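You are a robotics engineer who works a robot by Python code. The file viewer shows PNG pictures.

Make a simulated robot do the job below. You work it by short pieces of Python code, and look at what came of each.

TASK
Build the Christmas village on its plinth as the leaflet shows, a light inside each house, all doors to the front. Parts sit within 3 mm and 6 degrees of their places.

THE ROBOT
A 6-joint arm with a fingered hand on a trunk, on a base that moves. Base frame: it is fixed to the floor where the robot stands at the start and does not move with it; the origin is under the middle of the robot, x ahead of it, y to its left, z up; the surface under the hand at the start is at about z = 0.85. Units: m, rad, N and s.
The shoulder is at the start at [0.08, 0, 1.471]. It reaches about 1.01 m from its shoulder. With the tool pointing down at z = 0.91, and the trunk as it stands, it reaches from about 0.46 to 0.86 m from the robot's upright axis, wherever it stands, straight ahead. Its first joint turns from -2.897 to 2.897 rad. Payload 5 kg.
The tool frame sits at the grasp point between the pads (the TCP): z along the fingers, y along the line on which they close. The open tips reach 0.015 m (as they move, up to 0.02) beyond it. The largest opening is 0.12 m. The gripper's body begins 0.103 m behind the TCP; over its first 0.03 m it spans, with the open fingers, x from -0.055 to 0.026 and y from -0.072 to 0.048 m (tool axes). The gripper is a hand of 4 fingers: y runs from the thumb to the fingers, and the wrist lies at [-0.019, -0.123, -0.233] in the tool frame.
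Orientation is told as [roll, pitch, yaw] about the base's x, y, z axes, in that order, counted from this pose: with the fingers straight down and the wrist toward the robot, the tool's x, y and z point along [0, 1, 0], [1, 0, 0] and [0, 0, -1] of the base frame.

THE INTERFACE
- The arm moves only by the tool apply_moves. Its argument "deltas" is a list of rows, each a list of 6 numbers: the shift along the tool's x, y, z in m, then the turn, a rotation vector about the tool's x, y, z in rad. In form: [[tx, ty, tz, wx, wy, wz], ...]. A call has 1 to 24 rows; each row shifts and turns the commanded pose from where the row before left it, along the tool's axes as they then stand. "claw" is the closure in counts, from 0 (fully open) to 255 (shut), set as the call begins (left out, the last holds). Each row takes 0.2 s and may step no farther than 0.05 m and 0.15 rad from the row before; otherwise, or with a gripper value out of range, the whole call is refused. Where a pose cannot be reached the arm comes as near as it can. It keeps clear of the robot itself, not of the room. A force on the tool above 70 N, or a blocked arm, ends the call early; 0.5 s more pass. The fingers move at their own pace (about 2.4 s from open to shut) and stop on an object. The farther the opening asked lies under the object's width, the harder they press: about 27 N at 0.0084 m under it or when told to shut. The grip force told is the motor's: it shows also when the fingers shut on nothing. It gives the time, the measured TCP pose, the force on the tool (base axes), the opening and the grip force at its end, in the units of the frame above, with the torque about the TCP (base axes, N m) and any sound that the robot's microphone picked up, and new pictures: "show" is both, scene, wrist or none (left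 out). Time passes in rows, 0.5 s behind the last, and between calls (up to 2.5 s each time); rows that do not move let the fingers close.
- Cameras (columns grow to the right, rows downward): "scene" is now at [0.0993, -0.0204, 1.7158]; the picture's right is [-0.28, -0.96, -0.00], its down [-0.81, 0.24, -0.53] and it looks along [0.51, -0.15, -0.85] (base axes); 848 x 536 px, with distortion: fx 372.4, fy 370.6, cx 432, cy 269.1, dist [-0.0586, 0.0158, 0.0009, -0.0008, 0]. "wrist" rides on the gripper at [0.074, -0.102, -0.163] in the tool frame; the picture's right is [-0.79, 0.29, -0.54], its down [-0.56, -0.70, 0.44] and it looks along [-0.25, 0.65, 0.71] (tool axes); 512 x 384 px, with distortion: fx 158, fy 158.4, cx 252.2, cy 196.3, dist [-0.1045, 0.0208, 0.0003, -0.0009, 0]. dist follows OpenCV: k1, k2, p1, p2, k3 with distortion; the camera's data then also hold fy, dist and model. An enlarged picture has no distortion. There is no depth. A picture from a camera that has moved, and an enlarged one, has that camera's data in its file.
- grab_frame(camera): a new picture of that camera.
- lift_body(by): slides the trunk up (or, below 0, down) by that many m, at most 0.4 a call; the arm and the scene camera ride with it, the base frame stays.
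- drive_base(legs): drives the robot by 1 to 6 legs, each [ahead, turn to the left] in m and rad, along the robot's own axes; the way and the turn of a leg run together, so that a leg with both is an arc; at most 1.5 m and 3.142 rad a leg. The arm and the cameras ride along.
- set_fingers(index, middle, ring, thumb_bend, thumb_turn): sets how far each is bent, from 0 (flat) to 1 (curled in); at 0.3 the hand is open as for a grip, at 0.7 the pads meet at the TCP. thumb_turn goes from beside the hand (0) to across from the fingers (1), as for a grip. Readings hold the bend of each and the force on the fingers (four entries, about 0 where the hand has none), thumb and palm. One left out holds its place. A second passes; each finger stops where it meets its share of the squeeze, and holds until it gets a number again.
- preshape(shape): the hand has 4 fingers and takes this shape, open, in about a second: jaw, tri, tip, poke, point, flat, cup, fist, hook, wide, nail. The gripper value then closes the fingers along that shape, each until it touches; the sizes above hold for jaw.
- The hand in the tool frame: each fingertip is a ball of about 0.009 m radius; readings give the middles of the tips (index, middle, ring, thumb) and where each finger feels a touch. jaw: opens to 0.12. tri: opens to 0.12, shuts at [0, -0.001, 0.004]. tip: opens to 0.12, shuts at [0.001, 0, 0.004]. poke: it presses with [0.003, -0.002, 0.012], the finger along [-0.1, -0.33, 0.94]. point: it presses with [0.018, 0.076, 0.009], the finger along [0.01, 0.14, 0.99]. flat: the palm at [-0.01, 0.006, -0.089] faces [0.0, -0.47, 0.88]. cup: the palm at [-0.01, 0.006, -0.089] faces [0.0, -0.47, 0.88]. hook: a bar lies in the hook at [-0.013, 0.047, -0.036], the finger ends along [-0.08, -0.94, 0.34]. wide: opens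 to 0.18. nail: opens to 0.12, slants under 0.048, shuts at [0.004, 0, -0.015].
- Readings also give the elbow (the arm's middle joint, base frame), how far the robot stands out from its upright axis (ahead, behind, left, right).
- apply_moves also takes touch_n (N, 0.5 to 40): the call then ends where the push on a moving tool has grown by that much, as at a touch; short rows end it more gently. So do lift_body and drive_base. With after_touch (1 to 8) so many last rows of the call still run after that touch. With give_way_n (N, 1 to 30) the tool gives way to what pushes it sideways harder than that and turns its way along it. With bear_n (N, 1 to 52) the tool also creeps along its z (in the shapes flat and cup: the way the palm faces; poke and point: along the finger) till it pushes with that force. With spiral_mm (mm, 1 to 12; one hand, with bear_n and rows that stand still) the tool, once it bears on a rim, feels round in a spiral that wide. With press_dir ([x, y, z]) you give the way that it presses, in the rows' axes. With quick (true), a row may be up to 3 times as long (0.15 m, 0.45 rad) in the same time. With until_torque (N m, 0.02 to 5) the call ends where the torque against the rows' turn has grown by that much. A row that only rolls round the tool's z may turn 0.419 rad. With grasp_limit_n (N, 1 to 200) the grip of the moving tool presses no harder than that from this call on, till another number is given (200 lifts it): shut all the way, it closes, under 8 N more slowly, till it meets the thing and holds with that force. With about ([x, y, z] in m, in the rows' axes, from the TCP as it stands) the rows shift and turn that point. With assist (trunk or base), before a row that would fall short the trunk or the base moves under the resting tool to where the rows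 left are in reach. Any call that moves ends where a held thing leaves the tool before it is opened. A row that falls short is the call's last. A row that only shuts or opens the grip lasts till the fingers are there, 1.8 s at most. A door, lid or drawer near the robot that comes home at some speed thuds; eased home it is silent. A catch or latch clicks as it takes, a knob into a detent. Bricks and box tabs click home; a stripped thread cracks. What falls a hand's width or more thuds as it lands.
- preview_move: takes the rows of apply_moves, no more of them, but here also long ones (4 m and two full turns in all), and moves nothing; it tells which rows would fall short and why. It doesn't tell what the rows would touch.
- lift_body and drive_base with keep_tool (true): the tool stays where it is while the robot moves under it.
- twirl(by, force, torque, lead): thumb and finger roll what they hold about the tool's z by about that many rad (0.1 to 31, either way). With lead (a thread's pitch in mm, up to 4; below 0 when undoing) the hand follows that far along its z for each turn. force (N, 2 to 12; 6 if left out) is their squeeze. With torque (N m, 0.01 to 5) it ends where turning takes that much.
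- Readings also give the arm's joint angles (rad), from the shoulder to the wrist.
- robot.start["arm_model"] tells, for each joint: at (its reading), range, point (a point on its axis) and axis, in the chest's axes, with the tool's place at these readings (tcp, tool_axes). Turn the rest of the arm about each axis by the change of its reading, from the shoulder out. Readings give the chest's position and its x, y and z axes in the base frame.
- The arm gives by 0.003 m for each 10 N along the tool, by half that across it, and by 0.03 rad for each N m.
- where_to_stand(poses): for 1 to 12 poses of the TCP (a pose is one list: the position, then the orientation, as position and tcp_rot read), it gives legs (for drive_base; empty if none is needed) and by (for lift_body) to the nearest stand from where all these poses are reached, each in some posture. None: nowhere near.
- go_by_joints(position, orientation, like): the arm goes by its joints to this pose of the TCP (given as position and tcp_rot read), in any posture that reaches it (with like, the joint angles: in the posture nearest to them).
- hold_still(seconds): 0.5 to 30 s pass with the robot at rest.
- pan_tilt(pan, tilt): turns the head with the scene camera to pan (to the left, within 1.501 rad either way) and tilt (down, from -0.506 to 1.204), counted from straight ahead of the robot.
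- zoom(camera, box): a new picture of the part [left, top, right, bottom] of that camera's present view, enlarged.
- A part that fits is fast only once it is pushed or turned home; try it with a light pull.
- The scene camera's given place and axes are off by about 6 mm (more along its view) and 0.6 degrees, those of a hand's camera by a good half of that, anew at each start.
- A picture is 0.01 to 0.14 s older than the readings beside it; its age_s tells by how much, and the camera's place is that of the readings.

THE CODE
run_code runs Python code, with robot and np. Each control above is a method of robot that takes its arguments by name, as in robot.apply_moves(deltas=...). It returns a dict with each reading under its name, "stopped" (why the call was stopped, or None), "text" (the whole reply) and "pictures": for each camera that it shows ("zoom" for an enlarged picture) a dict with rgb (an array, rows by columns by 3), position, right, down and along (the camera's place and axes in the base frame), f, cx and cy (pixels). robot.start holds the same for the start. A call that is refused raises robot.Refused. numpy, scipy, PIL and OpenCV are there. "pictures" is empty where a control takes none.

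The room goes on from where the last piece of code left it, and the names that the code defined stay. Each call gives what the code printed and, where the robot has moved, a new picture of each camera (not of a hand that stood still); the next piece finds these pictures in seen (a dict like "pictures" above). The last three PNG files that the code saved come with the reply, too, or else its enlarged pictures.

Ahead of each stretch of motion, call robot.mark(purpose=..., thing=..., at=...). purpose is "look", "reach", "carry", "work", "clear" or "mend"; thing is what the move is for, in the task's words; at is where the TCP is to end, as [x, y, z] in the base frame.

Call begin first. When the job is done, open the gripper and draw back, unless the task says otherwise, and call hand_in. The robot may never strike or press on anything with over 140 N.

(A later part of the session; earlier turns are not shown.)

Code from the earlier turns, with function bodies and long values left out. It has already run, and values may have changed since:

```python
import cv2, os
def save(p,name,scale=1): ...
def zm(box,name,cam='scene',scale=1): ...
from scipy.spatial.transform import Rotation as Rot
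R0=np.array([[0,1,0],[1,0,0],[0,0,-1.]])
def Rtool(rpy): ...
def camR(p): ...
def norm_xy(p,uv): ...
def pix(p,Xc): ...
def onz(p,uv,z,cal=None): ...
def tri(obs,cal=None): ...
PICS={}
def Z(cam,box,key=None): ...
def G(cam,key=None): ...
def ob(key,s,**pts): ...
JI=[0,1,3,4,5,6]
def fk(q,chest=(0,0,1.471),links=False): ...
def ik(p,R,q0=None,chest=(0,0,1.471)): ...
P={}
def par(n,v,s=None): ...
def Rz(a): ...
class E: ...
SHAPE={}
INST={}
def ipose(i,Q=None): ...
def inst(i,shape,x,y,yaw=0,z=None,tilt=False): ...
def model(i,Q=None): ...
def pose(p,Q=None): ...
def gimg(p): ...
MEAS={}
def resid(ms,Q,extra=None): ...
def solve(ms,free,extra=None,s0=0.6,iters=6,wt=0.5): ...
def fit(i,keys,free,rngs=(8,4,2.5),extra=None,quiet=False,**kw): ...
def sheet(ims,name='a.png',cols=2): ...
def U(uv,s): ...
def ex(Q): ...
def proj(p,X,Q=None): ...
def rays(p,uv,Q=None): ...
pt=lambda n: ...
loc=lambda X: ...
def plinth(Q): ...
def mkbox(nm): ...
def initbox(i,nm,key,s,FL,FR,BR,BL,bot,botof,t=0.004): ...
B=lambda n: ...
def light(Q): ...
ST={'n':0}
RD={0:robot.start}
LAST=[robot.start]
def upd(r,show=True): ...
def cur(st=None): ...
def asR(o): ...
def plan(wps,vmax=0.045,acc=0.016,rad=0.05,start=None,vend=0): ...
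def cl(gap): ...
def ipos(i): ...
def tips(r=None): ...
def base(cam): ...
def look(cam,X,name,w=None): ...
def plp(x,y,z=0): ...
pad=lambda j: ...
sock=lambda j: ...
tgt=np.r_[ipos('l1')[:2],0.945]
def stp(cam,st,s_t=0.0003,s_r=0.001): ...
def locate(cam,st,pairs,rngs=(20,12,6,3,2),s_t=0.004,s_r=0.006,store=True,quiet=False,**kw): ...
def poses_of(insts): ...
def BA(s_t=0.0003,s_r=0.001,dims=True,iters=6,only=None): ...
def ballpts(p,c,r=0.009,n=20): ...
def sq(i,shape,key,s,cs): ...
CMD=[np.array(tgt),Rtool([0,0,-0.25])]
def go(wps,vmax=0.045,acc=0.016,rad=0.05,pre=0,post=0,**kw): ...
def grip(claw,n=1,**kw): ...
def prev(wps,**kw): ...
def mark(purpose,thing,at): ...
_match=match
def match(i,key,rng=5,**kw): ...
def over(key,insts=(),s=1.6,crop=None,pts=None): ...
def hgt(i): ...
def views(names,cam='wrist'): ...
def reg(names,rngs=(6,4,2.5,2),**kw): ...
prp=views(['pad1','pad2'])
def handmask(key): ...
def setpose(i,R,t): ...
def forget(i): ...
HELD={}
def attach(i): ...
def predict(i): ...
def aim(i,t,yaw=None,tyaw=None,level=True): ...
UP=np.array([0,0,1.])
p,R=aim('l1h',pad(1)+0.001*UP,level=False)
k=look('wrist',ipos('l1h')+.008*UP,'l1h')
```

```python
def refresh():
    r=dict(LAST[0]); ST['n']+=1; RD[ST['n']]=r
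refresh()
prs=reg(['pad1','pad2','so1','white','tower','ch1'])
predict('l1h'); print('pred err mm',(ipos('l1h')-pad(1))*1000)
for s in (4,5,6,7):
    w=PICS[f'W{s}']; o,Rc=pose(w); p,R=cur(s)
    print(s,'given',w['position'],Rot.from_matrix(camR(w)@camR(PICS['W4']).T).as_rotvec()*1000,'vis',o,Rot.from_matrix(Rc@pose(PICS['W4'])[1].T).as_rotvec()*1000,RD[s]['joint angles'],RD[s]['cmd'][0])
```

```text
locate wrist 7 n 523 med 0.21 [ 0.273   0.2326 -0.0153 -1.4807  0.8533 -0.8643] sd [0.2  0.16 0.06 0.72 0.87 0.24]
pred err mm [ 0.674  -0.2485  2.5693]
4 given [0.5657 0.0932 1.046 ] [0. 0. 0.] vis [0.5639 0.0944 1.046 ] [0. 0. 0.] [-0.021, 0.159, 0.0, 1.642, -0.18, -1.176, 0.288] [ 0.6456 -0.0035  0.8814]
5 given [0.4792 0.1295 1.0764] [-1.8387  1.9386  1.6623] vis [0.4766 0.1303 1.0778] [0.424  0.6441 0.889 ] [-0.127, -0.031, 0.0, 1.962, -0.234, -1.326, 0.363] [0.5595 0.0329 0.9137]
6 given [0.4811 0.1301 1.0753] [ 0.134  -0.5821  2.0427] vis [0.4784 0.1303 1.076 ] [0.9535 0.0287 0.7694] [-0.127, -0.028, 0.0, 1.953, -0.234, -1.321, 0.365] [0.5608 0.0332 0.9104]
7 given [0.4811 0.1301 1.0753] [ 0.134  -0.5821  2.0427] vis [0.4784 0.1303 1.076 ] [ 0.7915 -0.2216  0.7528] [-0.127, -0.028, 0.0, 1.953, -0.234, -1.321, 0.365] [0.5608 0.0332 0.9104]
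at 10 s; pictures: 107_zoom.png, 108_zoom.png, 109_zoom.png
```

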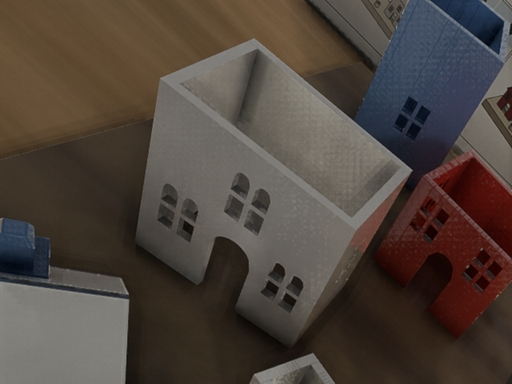

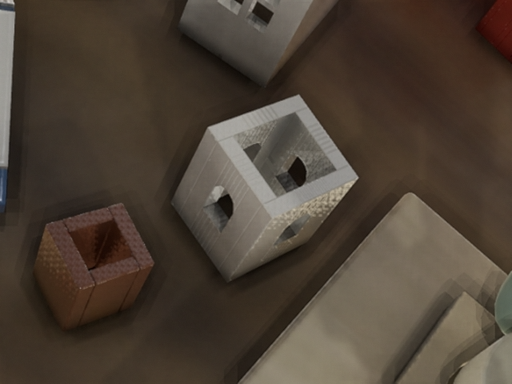

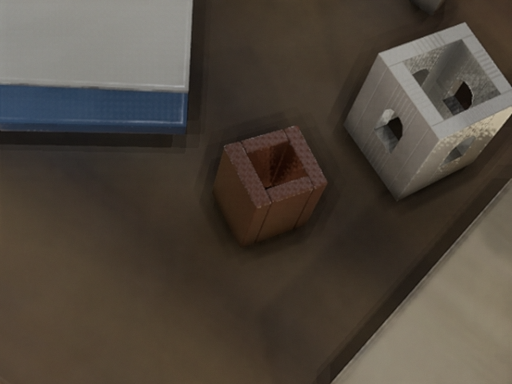

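```python
RD[2]['cmd']=(np.array(tgt),Rtool([0,0,-0.25]))
for s in (2,3,4,5,6):
    q,e=ik(*RD[s]['cmd'],q0=np.array(RD[s]['joint angles'])[JI]); qr=np.array(RD[s]['joint angles'])[JI]
    print(s,q,'read-ik',np.round((qr-q)*1000,1),RD[s]['chest position'],RD[s]['elbow'])
# true tool pose from vision
Tc=None
def vtool(s):
    o,Rc=pose(PICS[f'W{s}']); return o-Rc@TC[1], Rc@TC[0]
As=[];ts=[]
for s in (0,2,4,5,6):
    p,R=cur(s); o,Rc=pose(PICS[f'W{s}']); As.append(Rc.T@R); ts.append(Rc.T@(o-p))
TC=[Rot.from_matrix(As).mean().as_matrix(),np.mean(ts,0)]
for s in (2,4,5,6):
    p,R=vtool(s); q,_=ik(p,R,q0=np.array(RD[s]['joint angles'])[JI]); qc,_=ik(*RD[s]['cmd'],q0=q)
    print(s,'vis-cmd',np.round((p-RD[s]['cmd'][0])*1000,2),np.round(Rot.from_matrix(R@RD[s]['cmd'][1].T).as_rotvec()*1000,1),'dq',np.round((q-qc)*1000,1),'vis-read',np.round((p-cur(s)[0])*1000,2))
for dz in (0,0.005,0.01,0.02,0.03): print(dz,ik(RD[5]['cmd'][0]+dz*UP,RD[5]['cmd'][1],q0=q)[0])
```

```text
2 [-0.0236  0.1957  1.7811 -0.1672 -1.3523  0.2572] read-ik [-2.4 -0.7  0.9 -5.8 -1.7  2.8] [0.0005, 0.0003, 1.471] [0.2, 0.0041, 1.0769]
3 [-0.018   0.1574  1.6418 -0.1733 -1.1764  0.2832] read-ik [-3.   1.6 -0.8 -4.7 -1.6  4.8] [0.0007, 0.0001, 1.471] [0.1836, 0.001, 1.0751]
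4 [-0.018   0.1574  1.6418 -0.1733 -1.1764  0.2832] read-ik [-3.   1.6  0.2 -6.7  0.4  4.8] [0.0007, 0.0002, 1.471] [0.1819, 0.0039, 1.0737]
5 [-0.1241 -0.0292  1.9605 -0.2284 -1.326   0.3602] read-ik [-2.9 -1.8  1.5 -5.6 -0.   2.8] [0.0007, 0.0002, 1.471] [0.1039, 0.0016, 1.0622]
6 [-0.1245 -0.0281  1.9494 -0.2293 -1.3163  0.363 ] read-ik [-2.5  0.1  3.6 -4.7 -4.7  2. ] [0.0007, 0.0003, 1.471] [0.106, 0.0044, 1.0615]
2 vis-cmd [ 0.25  0.42 -0.21] [-3.1  2.2 -2.5] dq [-3.2  2.  -2.6 -5.8 -2.3  3.8] vis-read [ 0.02 -0.34 -0.01]
4 vis-cmd [0.98 0.86 0.36] [-4.1  1.1 -2.6] dq [-4.8  3.4 -3.  -8.1 -2.6  6.4] vis-read [ 0.3   0.15 -0.33]
5 vis-cmd [-0.23  0.53 -0.33] [-3.7  1.8 -1.7] dq [-4.4  0.9 -1.4 -6.3 -2.7  4.1] vis-read [-0.69  0.13 -0.1 ]
6 vis-cmd [0.42 0.27 1.26] [-3.2  1.1 -1.8] dq [-3.2  2.9  1.  -5.1 -6.1  2.4] vis-read [-0.21 -0.4   0.37]
0 [-0.1241 -0.0292  1.9605 -0.2284 -1.326   0.3602]
0.005 [-0.1241 -0.0261  1.9722 -0.2276 -1.3405  0.3567]
0.01 [-0.1241 -0.0227  1.9838 -0.2269 -1.3549  0.3533]
0.02 [-0.1241 -0.0155  2.0064 -0.2255 -1.384   0.3464]
0.03 [-0.1241 -0.0076  2.0284 -0.2243 -1.4133  0.3396]
at 10 s; pictures: none, as the robot has not moved
```

```python
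predict('l1h')
p,R=aim('l1h',pad(1)+[-0.0001,0,0.0008],level=False)
r=go([(p,R),(p-0.0065*UP,R)],vmax=0.0015,acc=0.002,rad=0.0005,touch_n=3)
prs=reg(['pad1','pad2','so1','white','tower','ch1'])
predict('l1h'); print('pred err mm',(ipos('l1h')-pad(1))*1000); k=look('wrist',ipos('l1h')+.008*UP,'l1h')
sheet([over(k,['l1h'],2)],'a.png')
```

```text
st8 t=12.0 pos [0.56   0.0331 0.9052] rot [-0.002  0.    -0.252] F [0.4, -0.3, 0.6] gap 0.0276 grip 8.3 ff [5.8, 3.2, 0.1, 0.0, 7.5, 0.0] stop stopped in row 7: the force on the tool changed by as much as was asked; the commanded pose now lies on the row's line, as far along as the tool got
  | touch: [[0.0087, 0.0147, 0.0058], [-0.0081, 0.0151, 0.005], -, [-0.0004, -0.0183, 0.0038]] | stopped in row 7: the force on the tool changed by as much as was asked; the commanded pose now lies on the row's line, as far along as the tool got
   read-cmd mm [0. 0. 0.] mrad [0. 0. 0.]
locate wrist 8 n 514 med 0.24 [ 0.8668 -0.1     0.2905 -1.0481  1.0275  0.3671] sd [0.2  0.15 0.06 0.7  0.88 0.24]
pred err mm [-0.0588  0.1096 -3.9882]
at 12 s; pictures: scene, wrist, a.png
```

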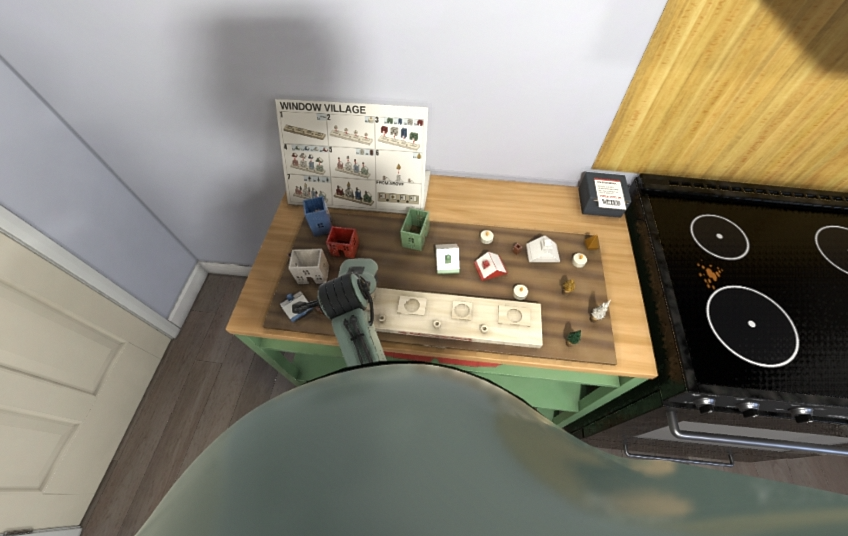

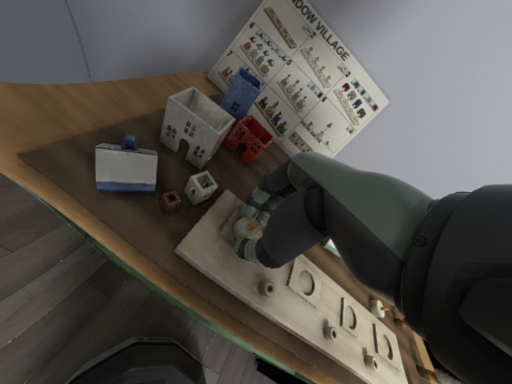

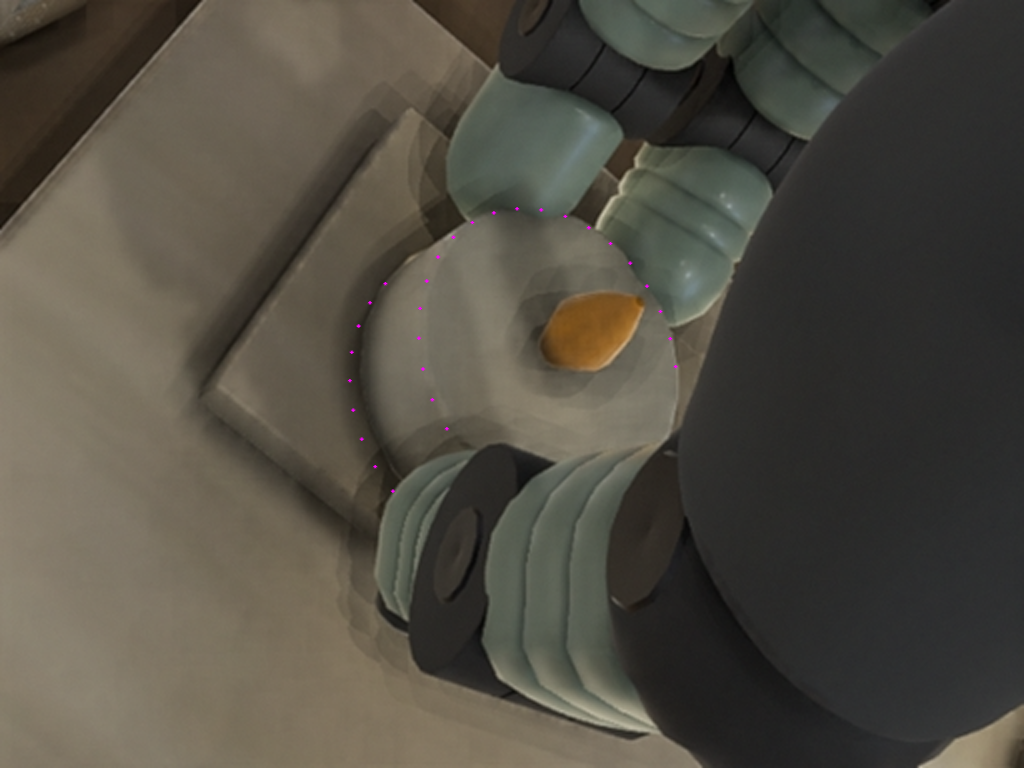

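```python
CMD[:]=[np.r_[p[:2],cur()[0][2]],R]; r['cmd']=tuple(CMD)
def go(wps,vmax=0.045,acc=0.016,rad=0.05,pre=0,post=0,**kw):
    st=tuple(CMD); rows,ps=plan(wps,vmax,acc,rad,start=st); rows=[[0]*6]*pre+rows+[[0]*6]*post
    assert len(rows)<=24,len(rows)
    r=upd(robot.apply_moves(deltas=rows,**kw)); p,R=cur()
    if 'bear_n' in kw or 'give_way_n' in kw: CMD[:]=cur()
    elif r['stopped']:
        Q=[st]+ps; best=None
        for (a,Ra),(b,Rb) in zip(Q[:-1],Q[1:]):
            f=np.clip((p-a)@(b-a)/max((b-a)@(b-a),1e-12),0,1); c=a+f*(b-a); d=np.linalg.norm(c-p)
            if best is None or d<best[0]: best=(d,c,Rot.from_rotvec(f*Rot.from_matrix(Rb@Ra.T).as_rotvec()).as_matrix()@Ra)
        CMD[:]=best[1:]
    else: CMD[:]=ps[-1]
    r['cmd']=tuple(CMD); print('   rows',len(rows),'read-cmd mm',np.round((p-CMD[0])*1000,1),'mrad',np.round(Rot.from_matrix(R@CMD[1].T).as_rotvec()*1000,1))
    return r
def upd(r,show=True):
    ST['n']+=1; RD[ST['n']]=r; LAST[0]=r
    if show:
        print(f"st{ST['n']} t={r['t']:.1f} pos",np.array(r['position']),'rot',np.array(r['tcp_rot']),'F',r['contact_force'],'gap',r['finger_gap'],'grip',r['grip_force'],'ff',r['finger forces'],'stop',(r['stopped'] or '')[:200].split(';')[0])
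        ex=[l for l in r['text'].split('\n') if not any(l.startswith(k) for k in ('t:','position','tcp_rot','contact_force','torque','finger','grip_force','shape','bend','joint','elbow','trunk','robot x','stands','chest','head','stopped in'))]
        if ex: print('  |',' | '.join(ex))
    return r
def mkroof(nm):
    def f(Q):
        e=E(); W,D,H,b=Q[nm+'.W'],Q['R.D'],Q[nm+'.h'],Q['R.e']
        for s in (1,-1):
            ns=np.array([0,s*(H-b),W/2]); ns/=np.linalg.norm(ns)
            e.seg((-D/2,s*W/2,b),(D/2,s*W/2,b),ns,(0,s,0),tag='eave'); e.seg((-D/2,s*W/2,0),(D/2,s*W/2,0),(0,s,0),tag='bot')
            e.seg((s*D/2,-W/2,0),(s*D/2,W/2,0),(s,0,0),tag='bot',n=10)
            for g in (1,-1):
                e.seg((g*D/2,s*W/2,b),(g*D/2,0,H),ns,(g,0,0),tag='rake',lo=.25,hi=.9)
        e.seg((-D/2,0,H),(D/2,0,H),tag='ridge')
        pb=Q[nm+'.pb']; e.rect((0,Q[nm+'.py']),pb,pb,Q[nm+'.pz'],n=6,tag='seat')
        return e
    SHAPE[nm]=f
def ptfit(i,obs,free,key_s):
    def ex(Q):
        R,t=ipose(i,Q); r=[]
        for key,s,fn,uv in obs: r+=list(proj(PICS[key],R@np.array(fn(Q))+t,Q)[0]-U(uv,s))
        return r
    free=[(i+k if k.startswith('.') else k) for k in free]
    sd,_=solve([],free,ex,iters=15); print(i,'rms %.2f'%np.std(ex(P)),' '.join(f"{k}={P[k]:.4f}({sd[k]*1000:.1f})" for k in free))
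par('R.D',0.06);par('R.e',0.003)
for nm,W in dict(Rr=.072,Rw=.082,Rb=.062,Rg=.092).items():
    par(nm+'.W',W);par(nm+'.h',0.035);par(nm+'.pb',0.016 if nm!='Rw' else 0.026);par(nm+'.py',0.018 if nm!='Rw' else 0);par(nm+'.pz',0.028 if nm!='Rw' else .038); mkroof(nm)
def rc(nm,gx,sy,lv): return lambda Q:(gx*Q['R.D']/2,sy*Q[nm+'.W']/2,{0:0,1:Q['R.e'],2:Q[nm+'.h']}[lv])
def sc(nm,gx,sy): return lambda Q:(gx*Q[nm+'.pb']/2,Q[nm+'.py']+sy*Q[nm+'.pb']/2,Q[nm+'.pz'])
inst('rroof','Rr',0.58,-0.33,0.1,z=P['zb']);inst('groof','Rg',0.63,-0.22,1.3,z=P['zb']);inst('wroof','Rw',0.575,-0.47,-0.28,z=P['zb']);inst('broof','Rb',0.59,0.19,-1.3,z=P['zb'])
n='Rr'; ptfit('rroof',[('s0_6',1.6,rc(n,1,1,1),(637,242)),('s0_6',1.6,rc(n,-1,1,0),(718,440)),('s0_6',1.6,rc(n,-1,-1,0),(998,365)),('s0_6',1.6,rc(n,-1,-1,1),(998,354)),('s0_6',1.6,rc(n,-1,0,2),(879,322)),('s0_6',1.6,rc(n,1,0,2),(793,127)),
  ('w0_8',1.5,rc(n,-1,1,0),(1309-768,913-576)),('w0_8',1.5,rc(n,-1,-1,0),(1494-768,1012-576)),('w0_8',1.5,rc(n,-1,0,2),(1445-768,944-576)),('w0_8',1.5,rc(n,1,0,2),(1513-768,792-576))],['.x','.y','.z','.yaw','Rr.W','Rr.h','R.D','R.e'],0)
n='Rg'; ptfit('groof',[('s0_6',1.6,rc(n,1,1,1),(246,359)),('s0_6',1.6,rc(n,-1,1,1),(480,349)),('s0_6',1.6,rc(n,1,1,0),(247,367)),('s0_6',1.6,rc(n,-1,1,0),(480,357)),('s0_6',1.6,rc(n,1,0,2),(236,99)),('s0_6',1.6,rc(n,-1,0,2),(475,90)),('s0_6',1.6,rc(n,1,-1,1),(226,50)),('s0_6',1.6,rc(n,-1,-1,1),(454,42)),
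  ('w0_8',1.5,rc(n,1,1,0),(1123-768,634-576)),('w0_8',1.5,rc(n,-1,1,0),(1247-768,748-576))],['.x','.y','.z','.yaw','Rg.W','Rg.h'],0)
n='Rw';k='s2_wroof'; ptfit('wroof',[(k,1.6,rc(n,-1,1,0),(364,511)),(k,1.6,rc(n,-1,-1,0),(695,511)),(k,1.6,rc(n,-1,-1,1),(697,500)),(k,1.6,rc(n,-1,0,2),(572,415)),(k,1.6,rc(n,1,0,2),(535,228)),(k,1.6,rc(n,1,1,1),(335,318)),(k,1.6,rc(n,1,-1,1),(659,316))],['.x','.y','.z','.yaw','Rw.W','Rw.h'],0)
n='Rb';k='s0_8'; ptfit('broof',[(k,1.6,rc(n,-1,-1,0),(418,346)),(k,1.6,rc(n,1,-1,0),(632,204)),(k,1.6,rc(n,1,-1,1),(631,196)),(k,1.6,rc(n,-1,0,2),(303,187)),(k,1.6,rc(n,1,0,2),(527,46)),(k,1.6,rc(n,-1,1,1),(281,150)),(k,1.6,rc(n,1,1,1),(499,12))],['.x','.y','.yaw','Rb.W','Rb.h'],0)
k=look('wrist',ipos('broof')+.02*UP,'broof',w=110); k2=look('wrist',ipos('groof')+.02*UP,'groof',w=90)
sheet([over('s0_6',['rroof','groof'],1),over('s2_wroof',['wroof'],1),over('s0_8',['broof'],1),over(k,['broof'],1.4)],'a.png')
```

```text
rroof rms 0.82 rroof.x=0.5673(0.8) rroof.y=-0.3157(0.5) rroof.z=0.8688(1.7) rroof.yaw=0.0062(3.9) Rr.W=0.0741(0.4) Rr.h=0.0378(0.7) R.D=0.0579(0.4) R.e=0.0039(0.8)
groof rms 0.64 groof.x=0.6289(0.8) groof.y=-0.2137(0.3) groof.z=0.8697(1.2) groof.yaw=1.3284(3.0) Rg.W=0.0936(0.5) Rg.h=0.0484(0.6)
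wroof rms 0.55 wroof.x=0.5740(3.0) wroof.y=-0.4731(2.9) wroof.z=0.8656(5.4) wroof.yaw=-0.2862(3.9) Rw.W=0.0845(0.7) Rw.h=0.0427(0.6)
broof rms 0.71 broof.x=0.6025(0.2) broof.y=0.1961(0.1) broof.yaw=-1.1677(3.9) Rb.W=0.0643(0.4) Rb.h=0.0331(0.6)
at 12 s; pictures: a.png
```

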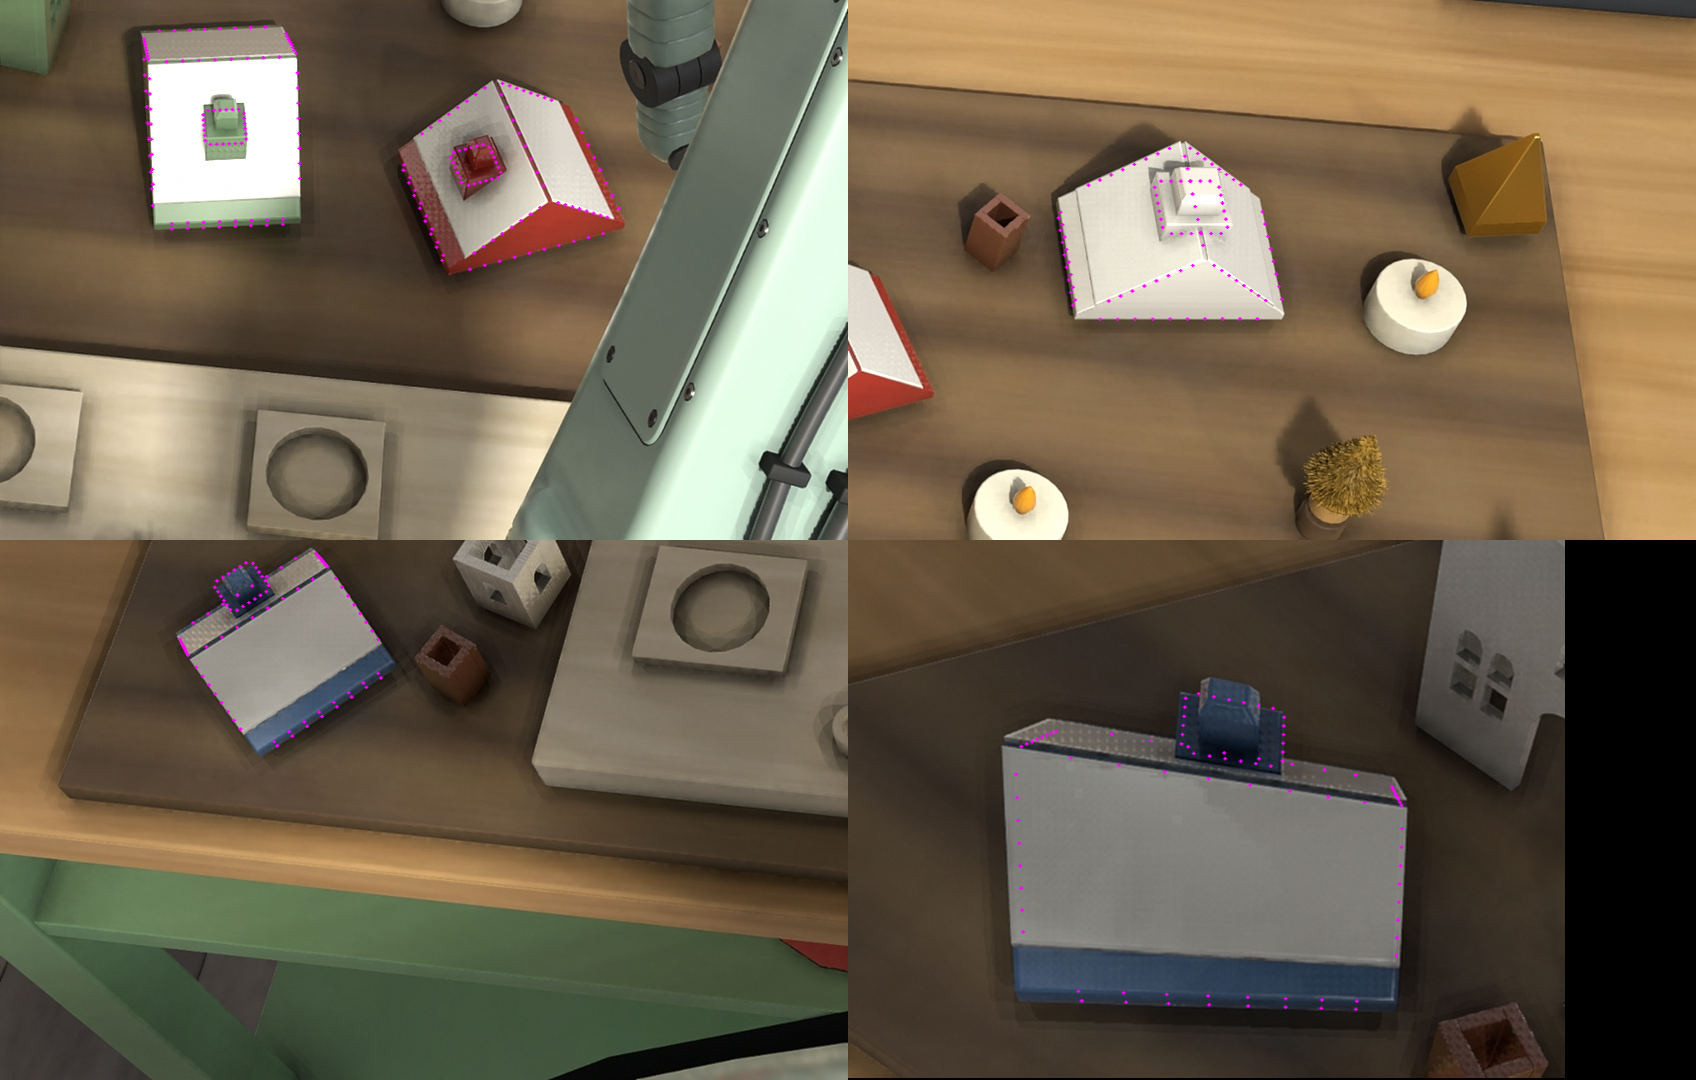

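```python
P['broof.z']=0.869; P['wroof.z']=0.869
fit('broof',['s0_8','s0_4',k,'w0_0'],['.x','.y','.z','.yaw','Rb.W','Rb.h','R.D','R.e'],rngs=(12,6,3,2),notags=['seat']); forget('broof')
del HELD['l1h']; INST['L1']='L'; setpose('L1',np.eye(3),pad(1)-0.004*UP)
g=np.r_[ipos('l2')[:2],P['zb']+0.0185]; yw=-0.4
mark('reach','second light',g)
prev([(CMD[0]+0.085*UP,CMD[1]),(g+0.11*UP,yw),(g,yw)])
r=go([(CMD[0]+0.085*UP,CMD[1]),(g+0.11*UP,yw),(g,yw)],rad=0.06,pre=1,claw=cl(0.056))
prs=reg(['pad2','pad3','l2','green','ch2'])
sheet([over(k,[i],1.2) for i,k in prs],'a.png',3)
```

```text
broof n 221 med 0.23 .x=0.5990(0.1) .y=0.1946(0.1) .z=0.8745(0.3) .yaw=-1.1693(2.3) Rb.W=0.0637(0.2) Rb.h=0.0299(0.2) R.D=0.0583(0.1) R.e=0.0000(0.2)
15 every row is in reach
st9 t=16.7 pos [ 0.6646 -0.3406  0.88  ] rot [ 0.002 -0.002 -0.4  ] F [0.2, 0.9, 1.0] gap 0.0561 grip 0.0 ff [0.0, 0.0, 0.1, 0.0, 0.0, 0.0] stop 
   rows 16 read-cmd mm [-1.7  1.  -2.4] mrad [ 1.1 -2.6  0. ]
locate wrist 9 n 210 med 0.27 [ 0.3599  0.5636  0.2438 -1.0166 -0.8678 -0.1461] sd [0.23 0.21 0.08 1.01 1.08 0.45]
at 17 s; pictures: scene, wrist, a.png
```

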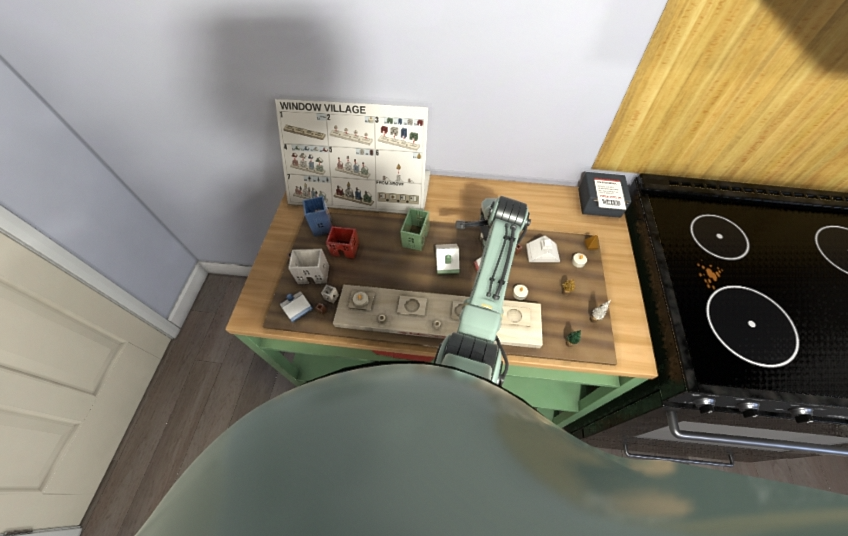

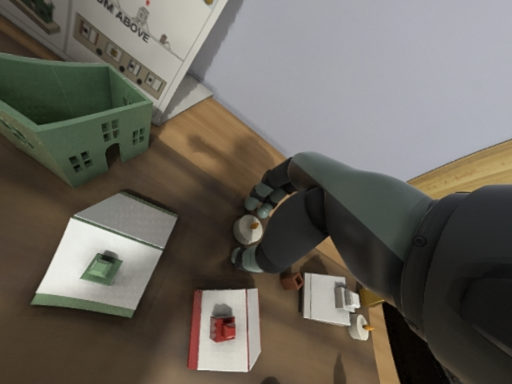

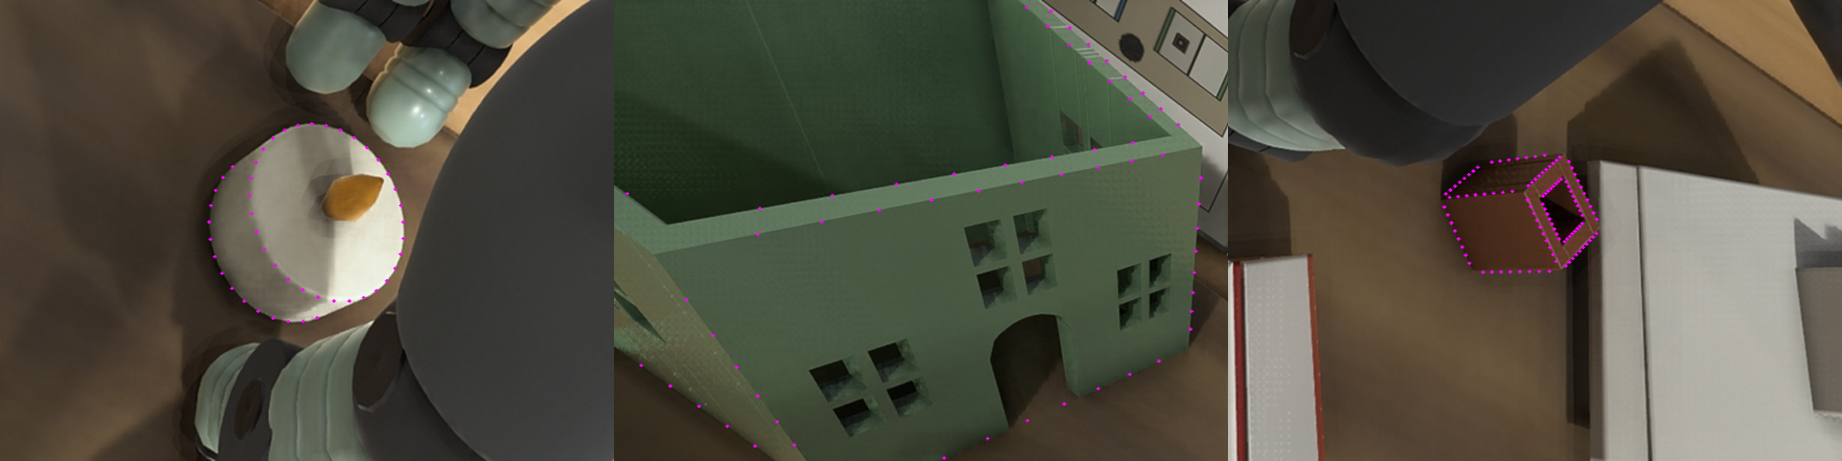

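```python
def updTC():
    As=[];ts=[]
    for s in range(ST['n']+1):
        if f'wrist@{s}.tx' in P and f'W{s}' in PICS:
            p,R=cur(s); o,Rc=pose(PICS[f'W{s}']); As.append(Rc.T@R); ts.append(Rc.T@(o-p))
    TC[:]=[Rot.from_matrix(As).mean().as_matrix(),np.mean(ts,0)]
updTC()
def vt(): base('wrist'); return vtool(ST['n'])
def held(i,free,rngs=(5,3,2),w=None,**kw):
    predict(i); k=look('wrist',ipos(i)+hgt(i)/2*UP,i,w=w or (130 if INST[i][0] in 'HR' else 90))
    p0=ipos(i); fit(i,[k],free,rngs=rngs,**kw); forget(i); print('   moved in hand mm',np.round((ipos(i)-p0)*1000,2)); return k
def grabbed(src,i):
    INST[i]=INST[src]; setpose(i,*ipose(src))
    k=look('wrist',ipos(i)+hgt(i)/2*UP,i,w=130 if INST[i][0] in 'HR' else 90); return k
for kk in ('groof','rroof','wroof'): look('wrist',ipos(kk)+.015*UP,kk,w=150 if kk=='groof' else 100)
d=g-vt()[0]; print(d*1000)
r=go([(CMD[0]+d,CMD[1])],claw=255,post=1)
prs=reg(['green','ch2'])
k=grabbed('l2','l2h'); fit('l2h',[k],['.x','.y'],rngs=(8,4,2)); print((ipos('l2h')-ipos('l2'))*1000); attach('l2h')
sheet([over(k,['l2h'],1.5)],'a.png')
```

```text
[ 0.8127 -1.6546  2.0418]
st10 t=17.6 pos [ 0.6656 -0.3431  0.883 ] rot [ 0.002 -0.003 -0.4  ] F [0.3, -0.2, 0.8] gap 0.036 grip 0.1 ff [0.0, 0.1, 0.0, 0.1, 0.1, 0.0] stop 
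   rows 2 read-cmd mm [-1.5  0.2 -1.4] mrad [ 0.7 -3.5  0. ]
locate wrist 10 n 167 med 0.25 [ 1.4909 -0.0285  0.4567  0.8446 -0.0331 -0.457 ] sd [0.27 0.26 0.1  1.28 1.27 0.52]
l2h n 33 med 0.57 .x=0.6662(0.1) .y=-0.3417(0.1)
[-0.0566 -0.1002  0.    ]
in tool mm [ 1.5 -0.  19.1]
at 18 s; pictures: scene, wrist, a.png
```

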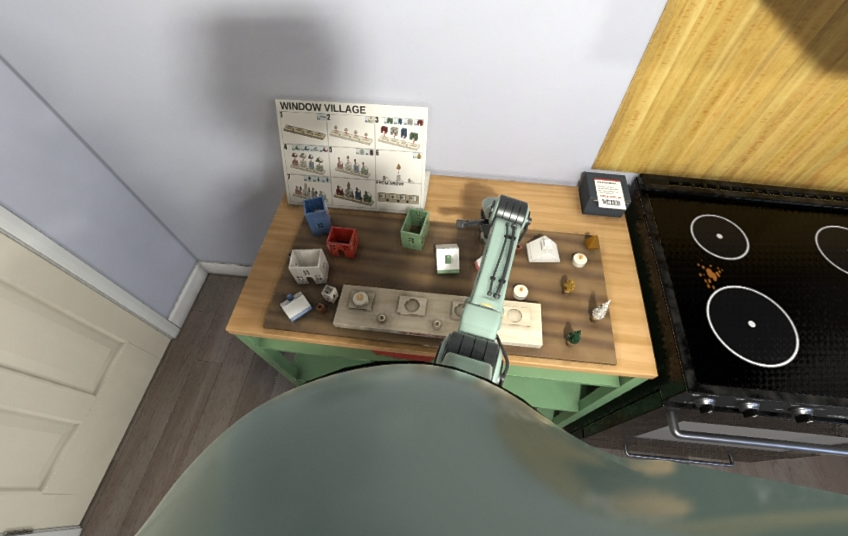

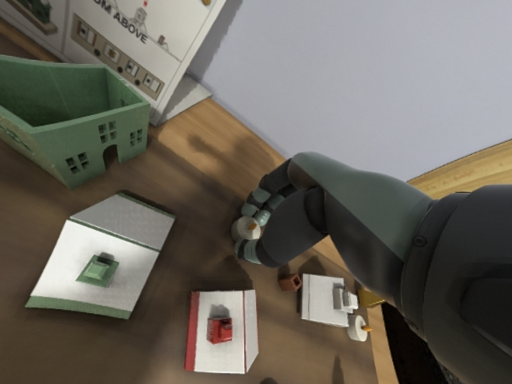

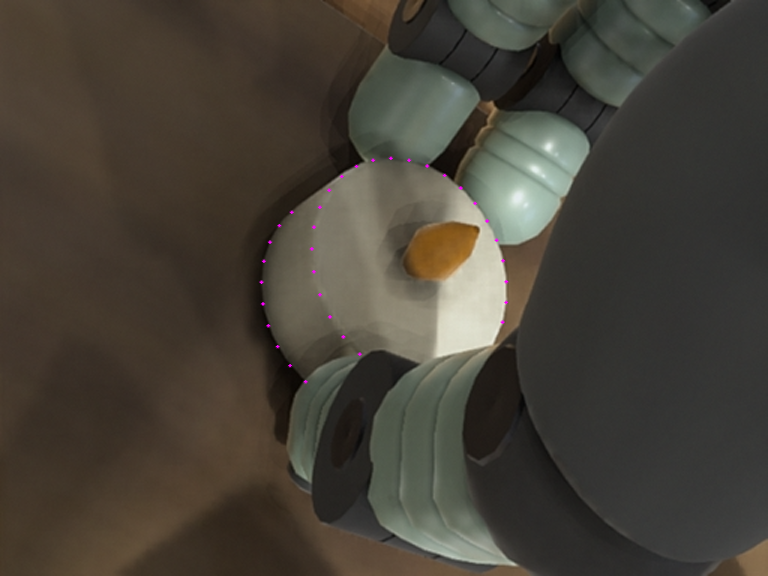

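```python
r=grip(255)
prs=reg(['green','ch2'])
k=grabbed('l2','l2h'); fit('l2h',[k],['.x','.y'],rngs=(8,4,2)); print((ipos('l2h')-ipos('l2'))*1000); attach('l2h')
assert r['grip_force']>4
p,R=aim('l2h',pad(2)+0.0035*UP)
mark('carry','second light',p-0.0075*UP)
go([(CMD[0]+0.10*UP,CMD[1]),(p+0.06*UP,R),(p,R)],vmax=0.04,acc=0.01,rad=0.04)
prs=reg(['pad1','pad2','pad3','so1','so2','red'])
k=held('l2h',['.x','.y']); print('err mm',(ipos('l2h')-pad(2))*1000)
sheet([over(k,['l2h','pl'],1.5)],'a.png')
```

```text
st11 t=18.4 pos [ 0.6655 -0.343   0.8828] rot [ 0.002 -0.003 -0.4  ] F [0.7, -0.1, 0.4] gap 0.0283 grip 8.2 ff [4.0, 3.6, 0.1, 0.1, 7.7, 0.0] stop 
  | mean force: [-0.01, 0.17, 0.47] | touch: [[0.0078, 0.0172, 0.0049], [-0.0078, 0.0147, 0.0051], -, [0.0007, -0.0168, 0.0039]]
   tips [[0.011, 0.0224, 0.0052], [-0.0108, 0.0218, 0.0046], [-0.033, -0.0079, -0.0698], [-0.0001, -0.0246, 0.0032]]
locate wrist 11 n 163 med 0.23 [ 1.4988 -0.0072  0.4808  1.0118  0.0008 -0.4508] sd [0.27 0.26 0.1  1.28 1.27 0.52]
l2h n 30 med 0.30 .x=0.6669(0.1) .y=-0.3421(0.1)
[ 0.6333 -0.4496  0.    ]
in tool mm [ 1.4  0.9 18.9]
st12 t=21.9 pos [ 0.5099 -0.0853  0.9136] rot [ 0.     0.003 -0.4  ] F [-0.7, -0.2, -0.3] gap 0.0275 grip 8.0 ff [4.1, 3.9, 0.0, 0.0, 7.6, 0.0] stop 
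  | touch: [[0.0077, 0.0158, 0.0046], [-0.0078, 0.0154, 0.0041], -, [0.0009, -0.0169, 0.0041]]
   rows 15 read-cmd mm [ 0.2  0.7 -1.7] mrad [ 1.2  2.8 -0. ]
locate wrist 12 n 374 med 0.25 [ 1.5237 -0.0336  0.3189 -0.6871  0.7257 -0.3093] sd [0.18 0.15 0.06 0.58 0.74 0.22]
l2h n 26 med 0.38 .x=0.5105(0.1) .y=-0.0857(0.1)
   moved in hand mm [-0.74 -0.06  0.  ]
err mm [ 0.9592 -0.9527  4.1768]
at 22 s; pictures: scene, wrist, a.png
```

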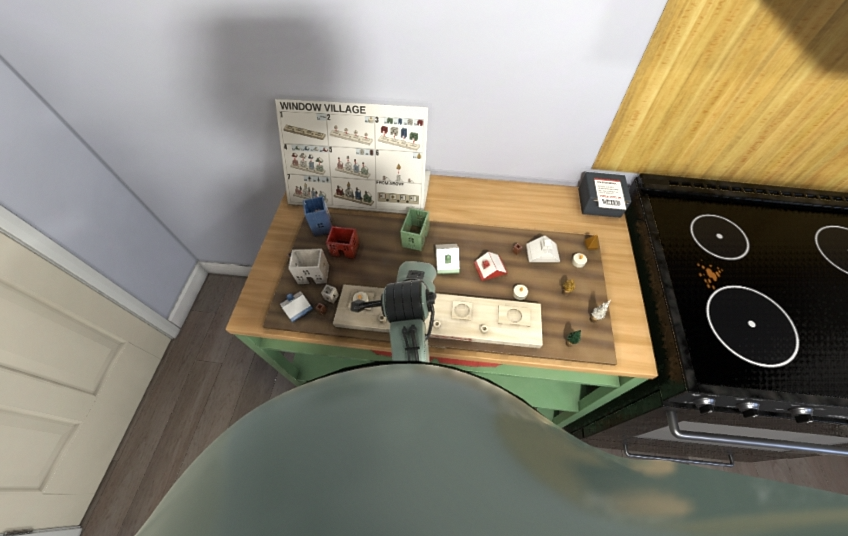

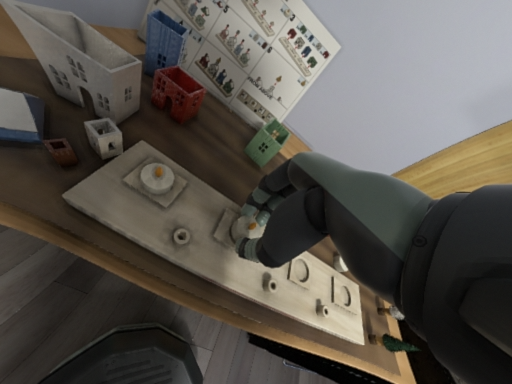

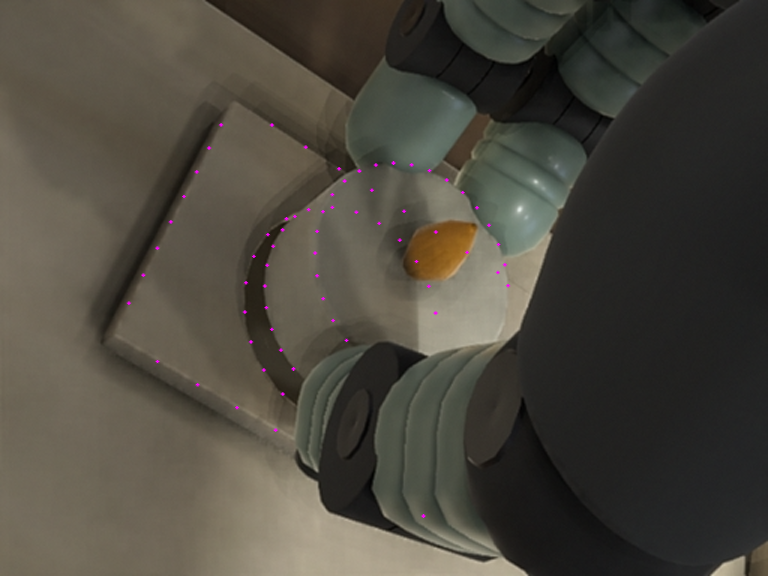

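```python
def insert(i,T,depth,yaw=None,level=False,clear=0.001,touch=3,v=0.0016,extra=0.003):
    p,R=aim(i,T+clear*UP,yaw=yaw,level=level)
    return go([(p,R),(p-(clear+depth+extra)*UP,R)],vmax=v,acc=0.002,rad=0.0005,touch_n=touch)
attach('l2h')
r=insert('l2h',pad(2),0.004,clear=0.0015)
prs=reg(['pad1','pad2','pad3','so1','so2','red'])
predict('l2h'); print('pred err mm',(ipos('l2h')-pad(2))*1000); k=look('wrist',ipos('l2h')+.008*UP,'l2h')
sheet([over(k,['l2h'],1.5)],'a.png')
```

```text
in tool mm [-0.2  0.8 18.2]
st13 t=24.1 pos [ 0.5088 -0.0846  0.9053] rot [ 0.002  0.001 -0.4  ] F [0.1, -0.4, 0.8] gap 0.0279 grip 7.4 ff [6.2, 3.4, 0.0, 0.0, 7.8, 0.1] stop stopped in row 8: the force on the tool changed by as much as was asked
  | touch: [[0.0093, 0.0168, 0.0061], [-0.0074, 0.0159, 0.0056], -, [0.0015, -0.0181, 0.0042]]
   rows 8 read-cmd mm [0.  0.4 0. ] mrad [ 2.2  0.1 -0. ]
locate wrist 13 n 363 med 0.26 [ 1.1846  0.6245  0.4486 -2.1261  0.9678  0.4358] sd [0.17 0.13 0.06 0.55 0.71 0.22]
pred err mm [-0.4292 -0.6198 -4.3665]
at 24 s; pictures: scene, wrist, a.png
```

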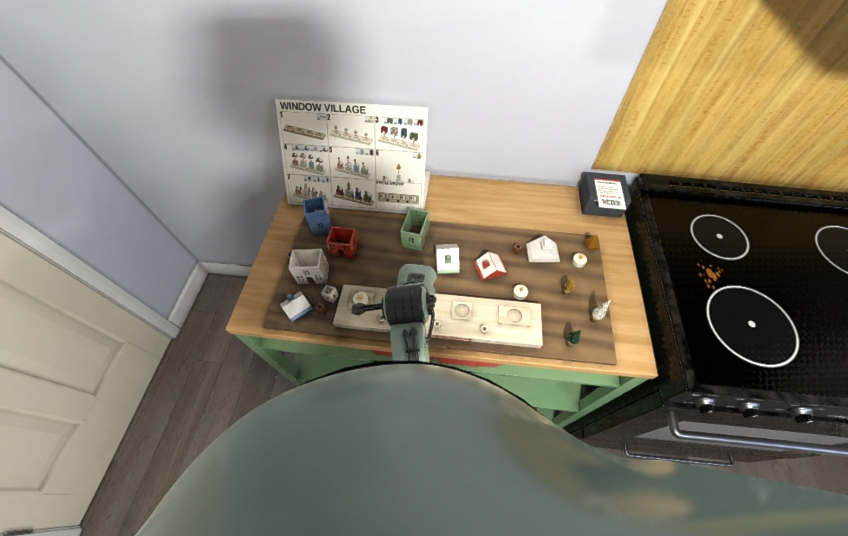

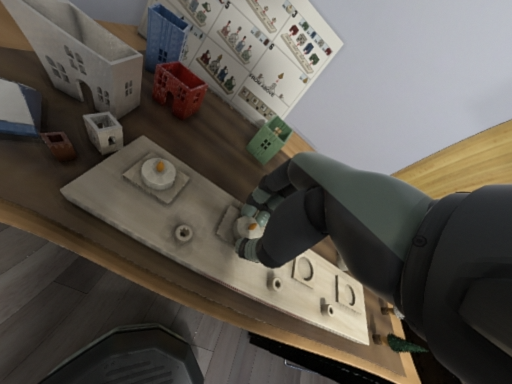

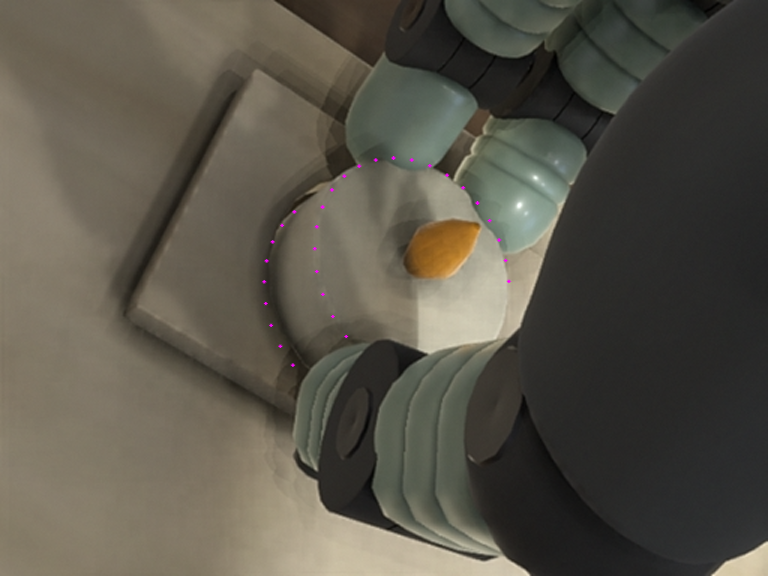

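```python
del HELD['l2h']; INST['L2']='L'; setpose('L2',np.eye(3),pad(2)-0.004*UP)
Rp,tp=ipose('pl'); e=(onz(PICS['s2_pad4'],[(452,177),(100,141),(596,190),(608,466)],tp[2]-0.004)-tp)@Rp; print(e,(ipos('l3')-tp)@Rp)
assert e[0,0]<0.044
g=np.r_[ipos('l3')[:2],P['zb']+0.0190]; yw=-1.55
mark('reach','third light',g)
wp=[(CMD[0]+0.07*UP,CMD[1]),(g+0.085*UP,yw),(g,yw)]
prev(wp)
r=go(wp,rad=0.05,pre=1,claw=cl(0.054),acc=0.012)
prs=views(['pad3','pad4','l3','so3','L2'])
locate('wrist',ST['n'],prs,rngs=(12,8,4,2.5,2),s_t=0.003,s_r=0.003)
print('g-vt',(g-vt()[0])*1000)
sheet([over(k,[i],1.2) for i,k in prs],'a.png',3)
```

```text
[[ 0.04   -0.3892 -0.004 ]
 [ 0.0405 -0.2593 -0.004 ]
 [ 0.0405 -0.4416 -0.004 ]
 [-0.0662 -0.4415 -0.004 ]] [ 0.0768 -0.3946 -0.0273]
16 every row is in reach
st14 t=29.3 pos [ 0.4784 -0.3618  0.8811] rot [-0.001  0.002 -1.553] F [-0.1, 0.0, -0.2] gap 0.0538 grip 0.1 ff [0.1, 0.1, 0.0, 0.0, 0.0, 0.1] stop 
   rows 18 read-cmd mm [ 2.6 -0.7 -1.8] mrad [ 2.  1. -3.]
locate wrist 14 n 91 med 0.33 [ 0.6403 -1.2318  1.4191 -0.4004 -0.6445 -2.0365] sd [0.49 0.48 0.29 2.42 2.11 1.4 ]
g-vt [-2.8627  0.8142  0.9574]
at 29 s; pictures: scene, wrist, a.png
```

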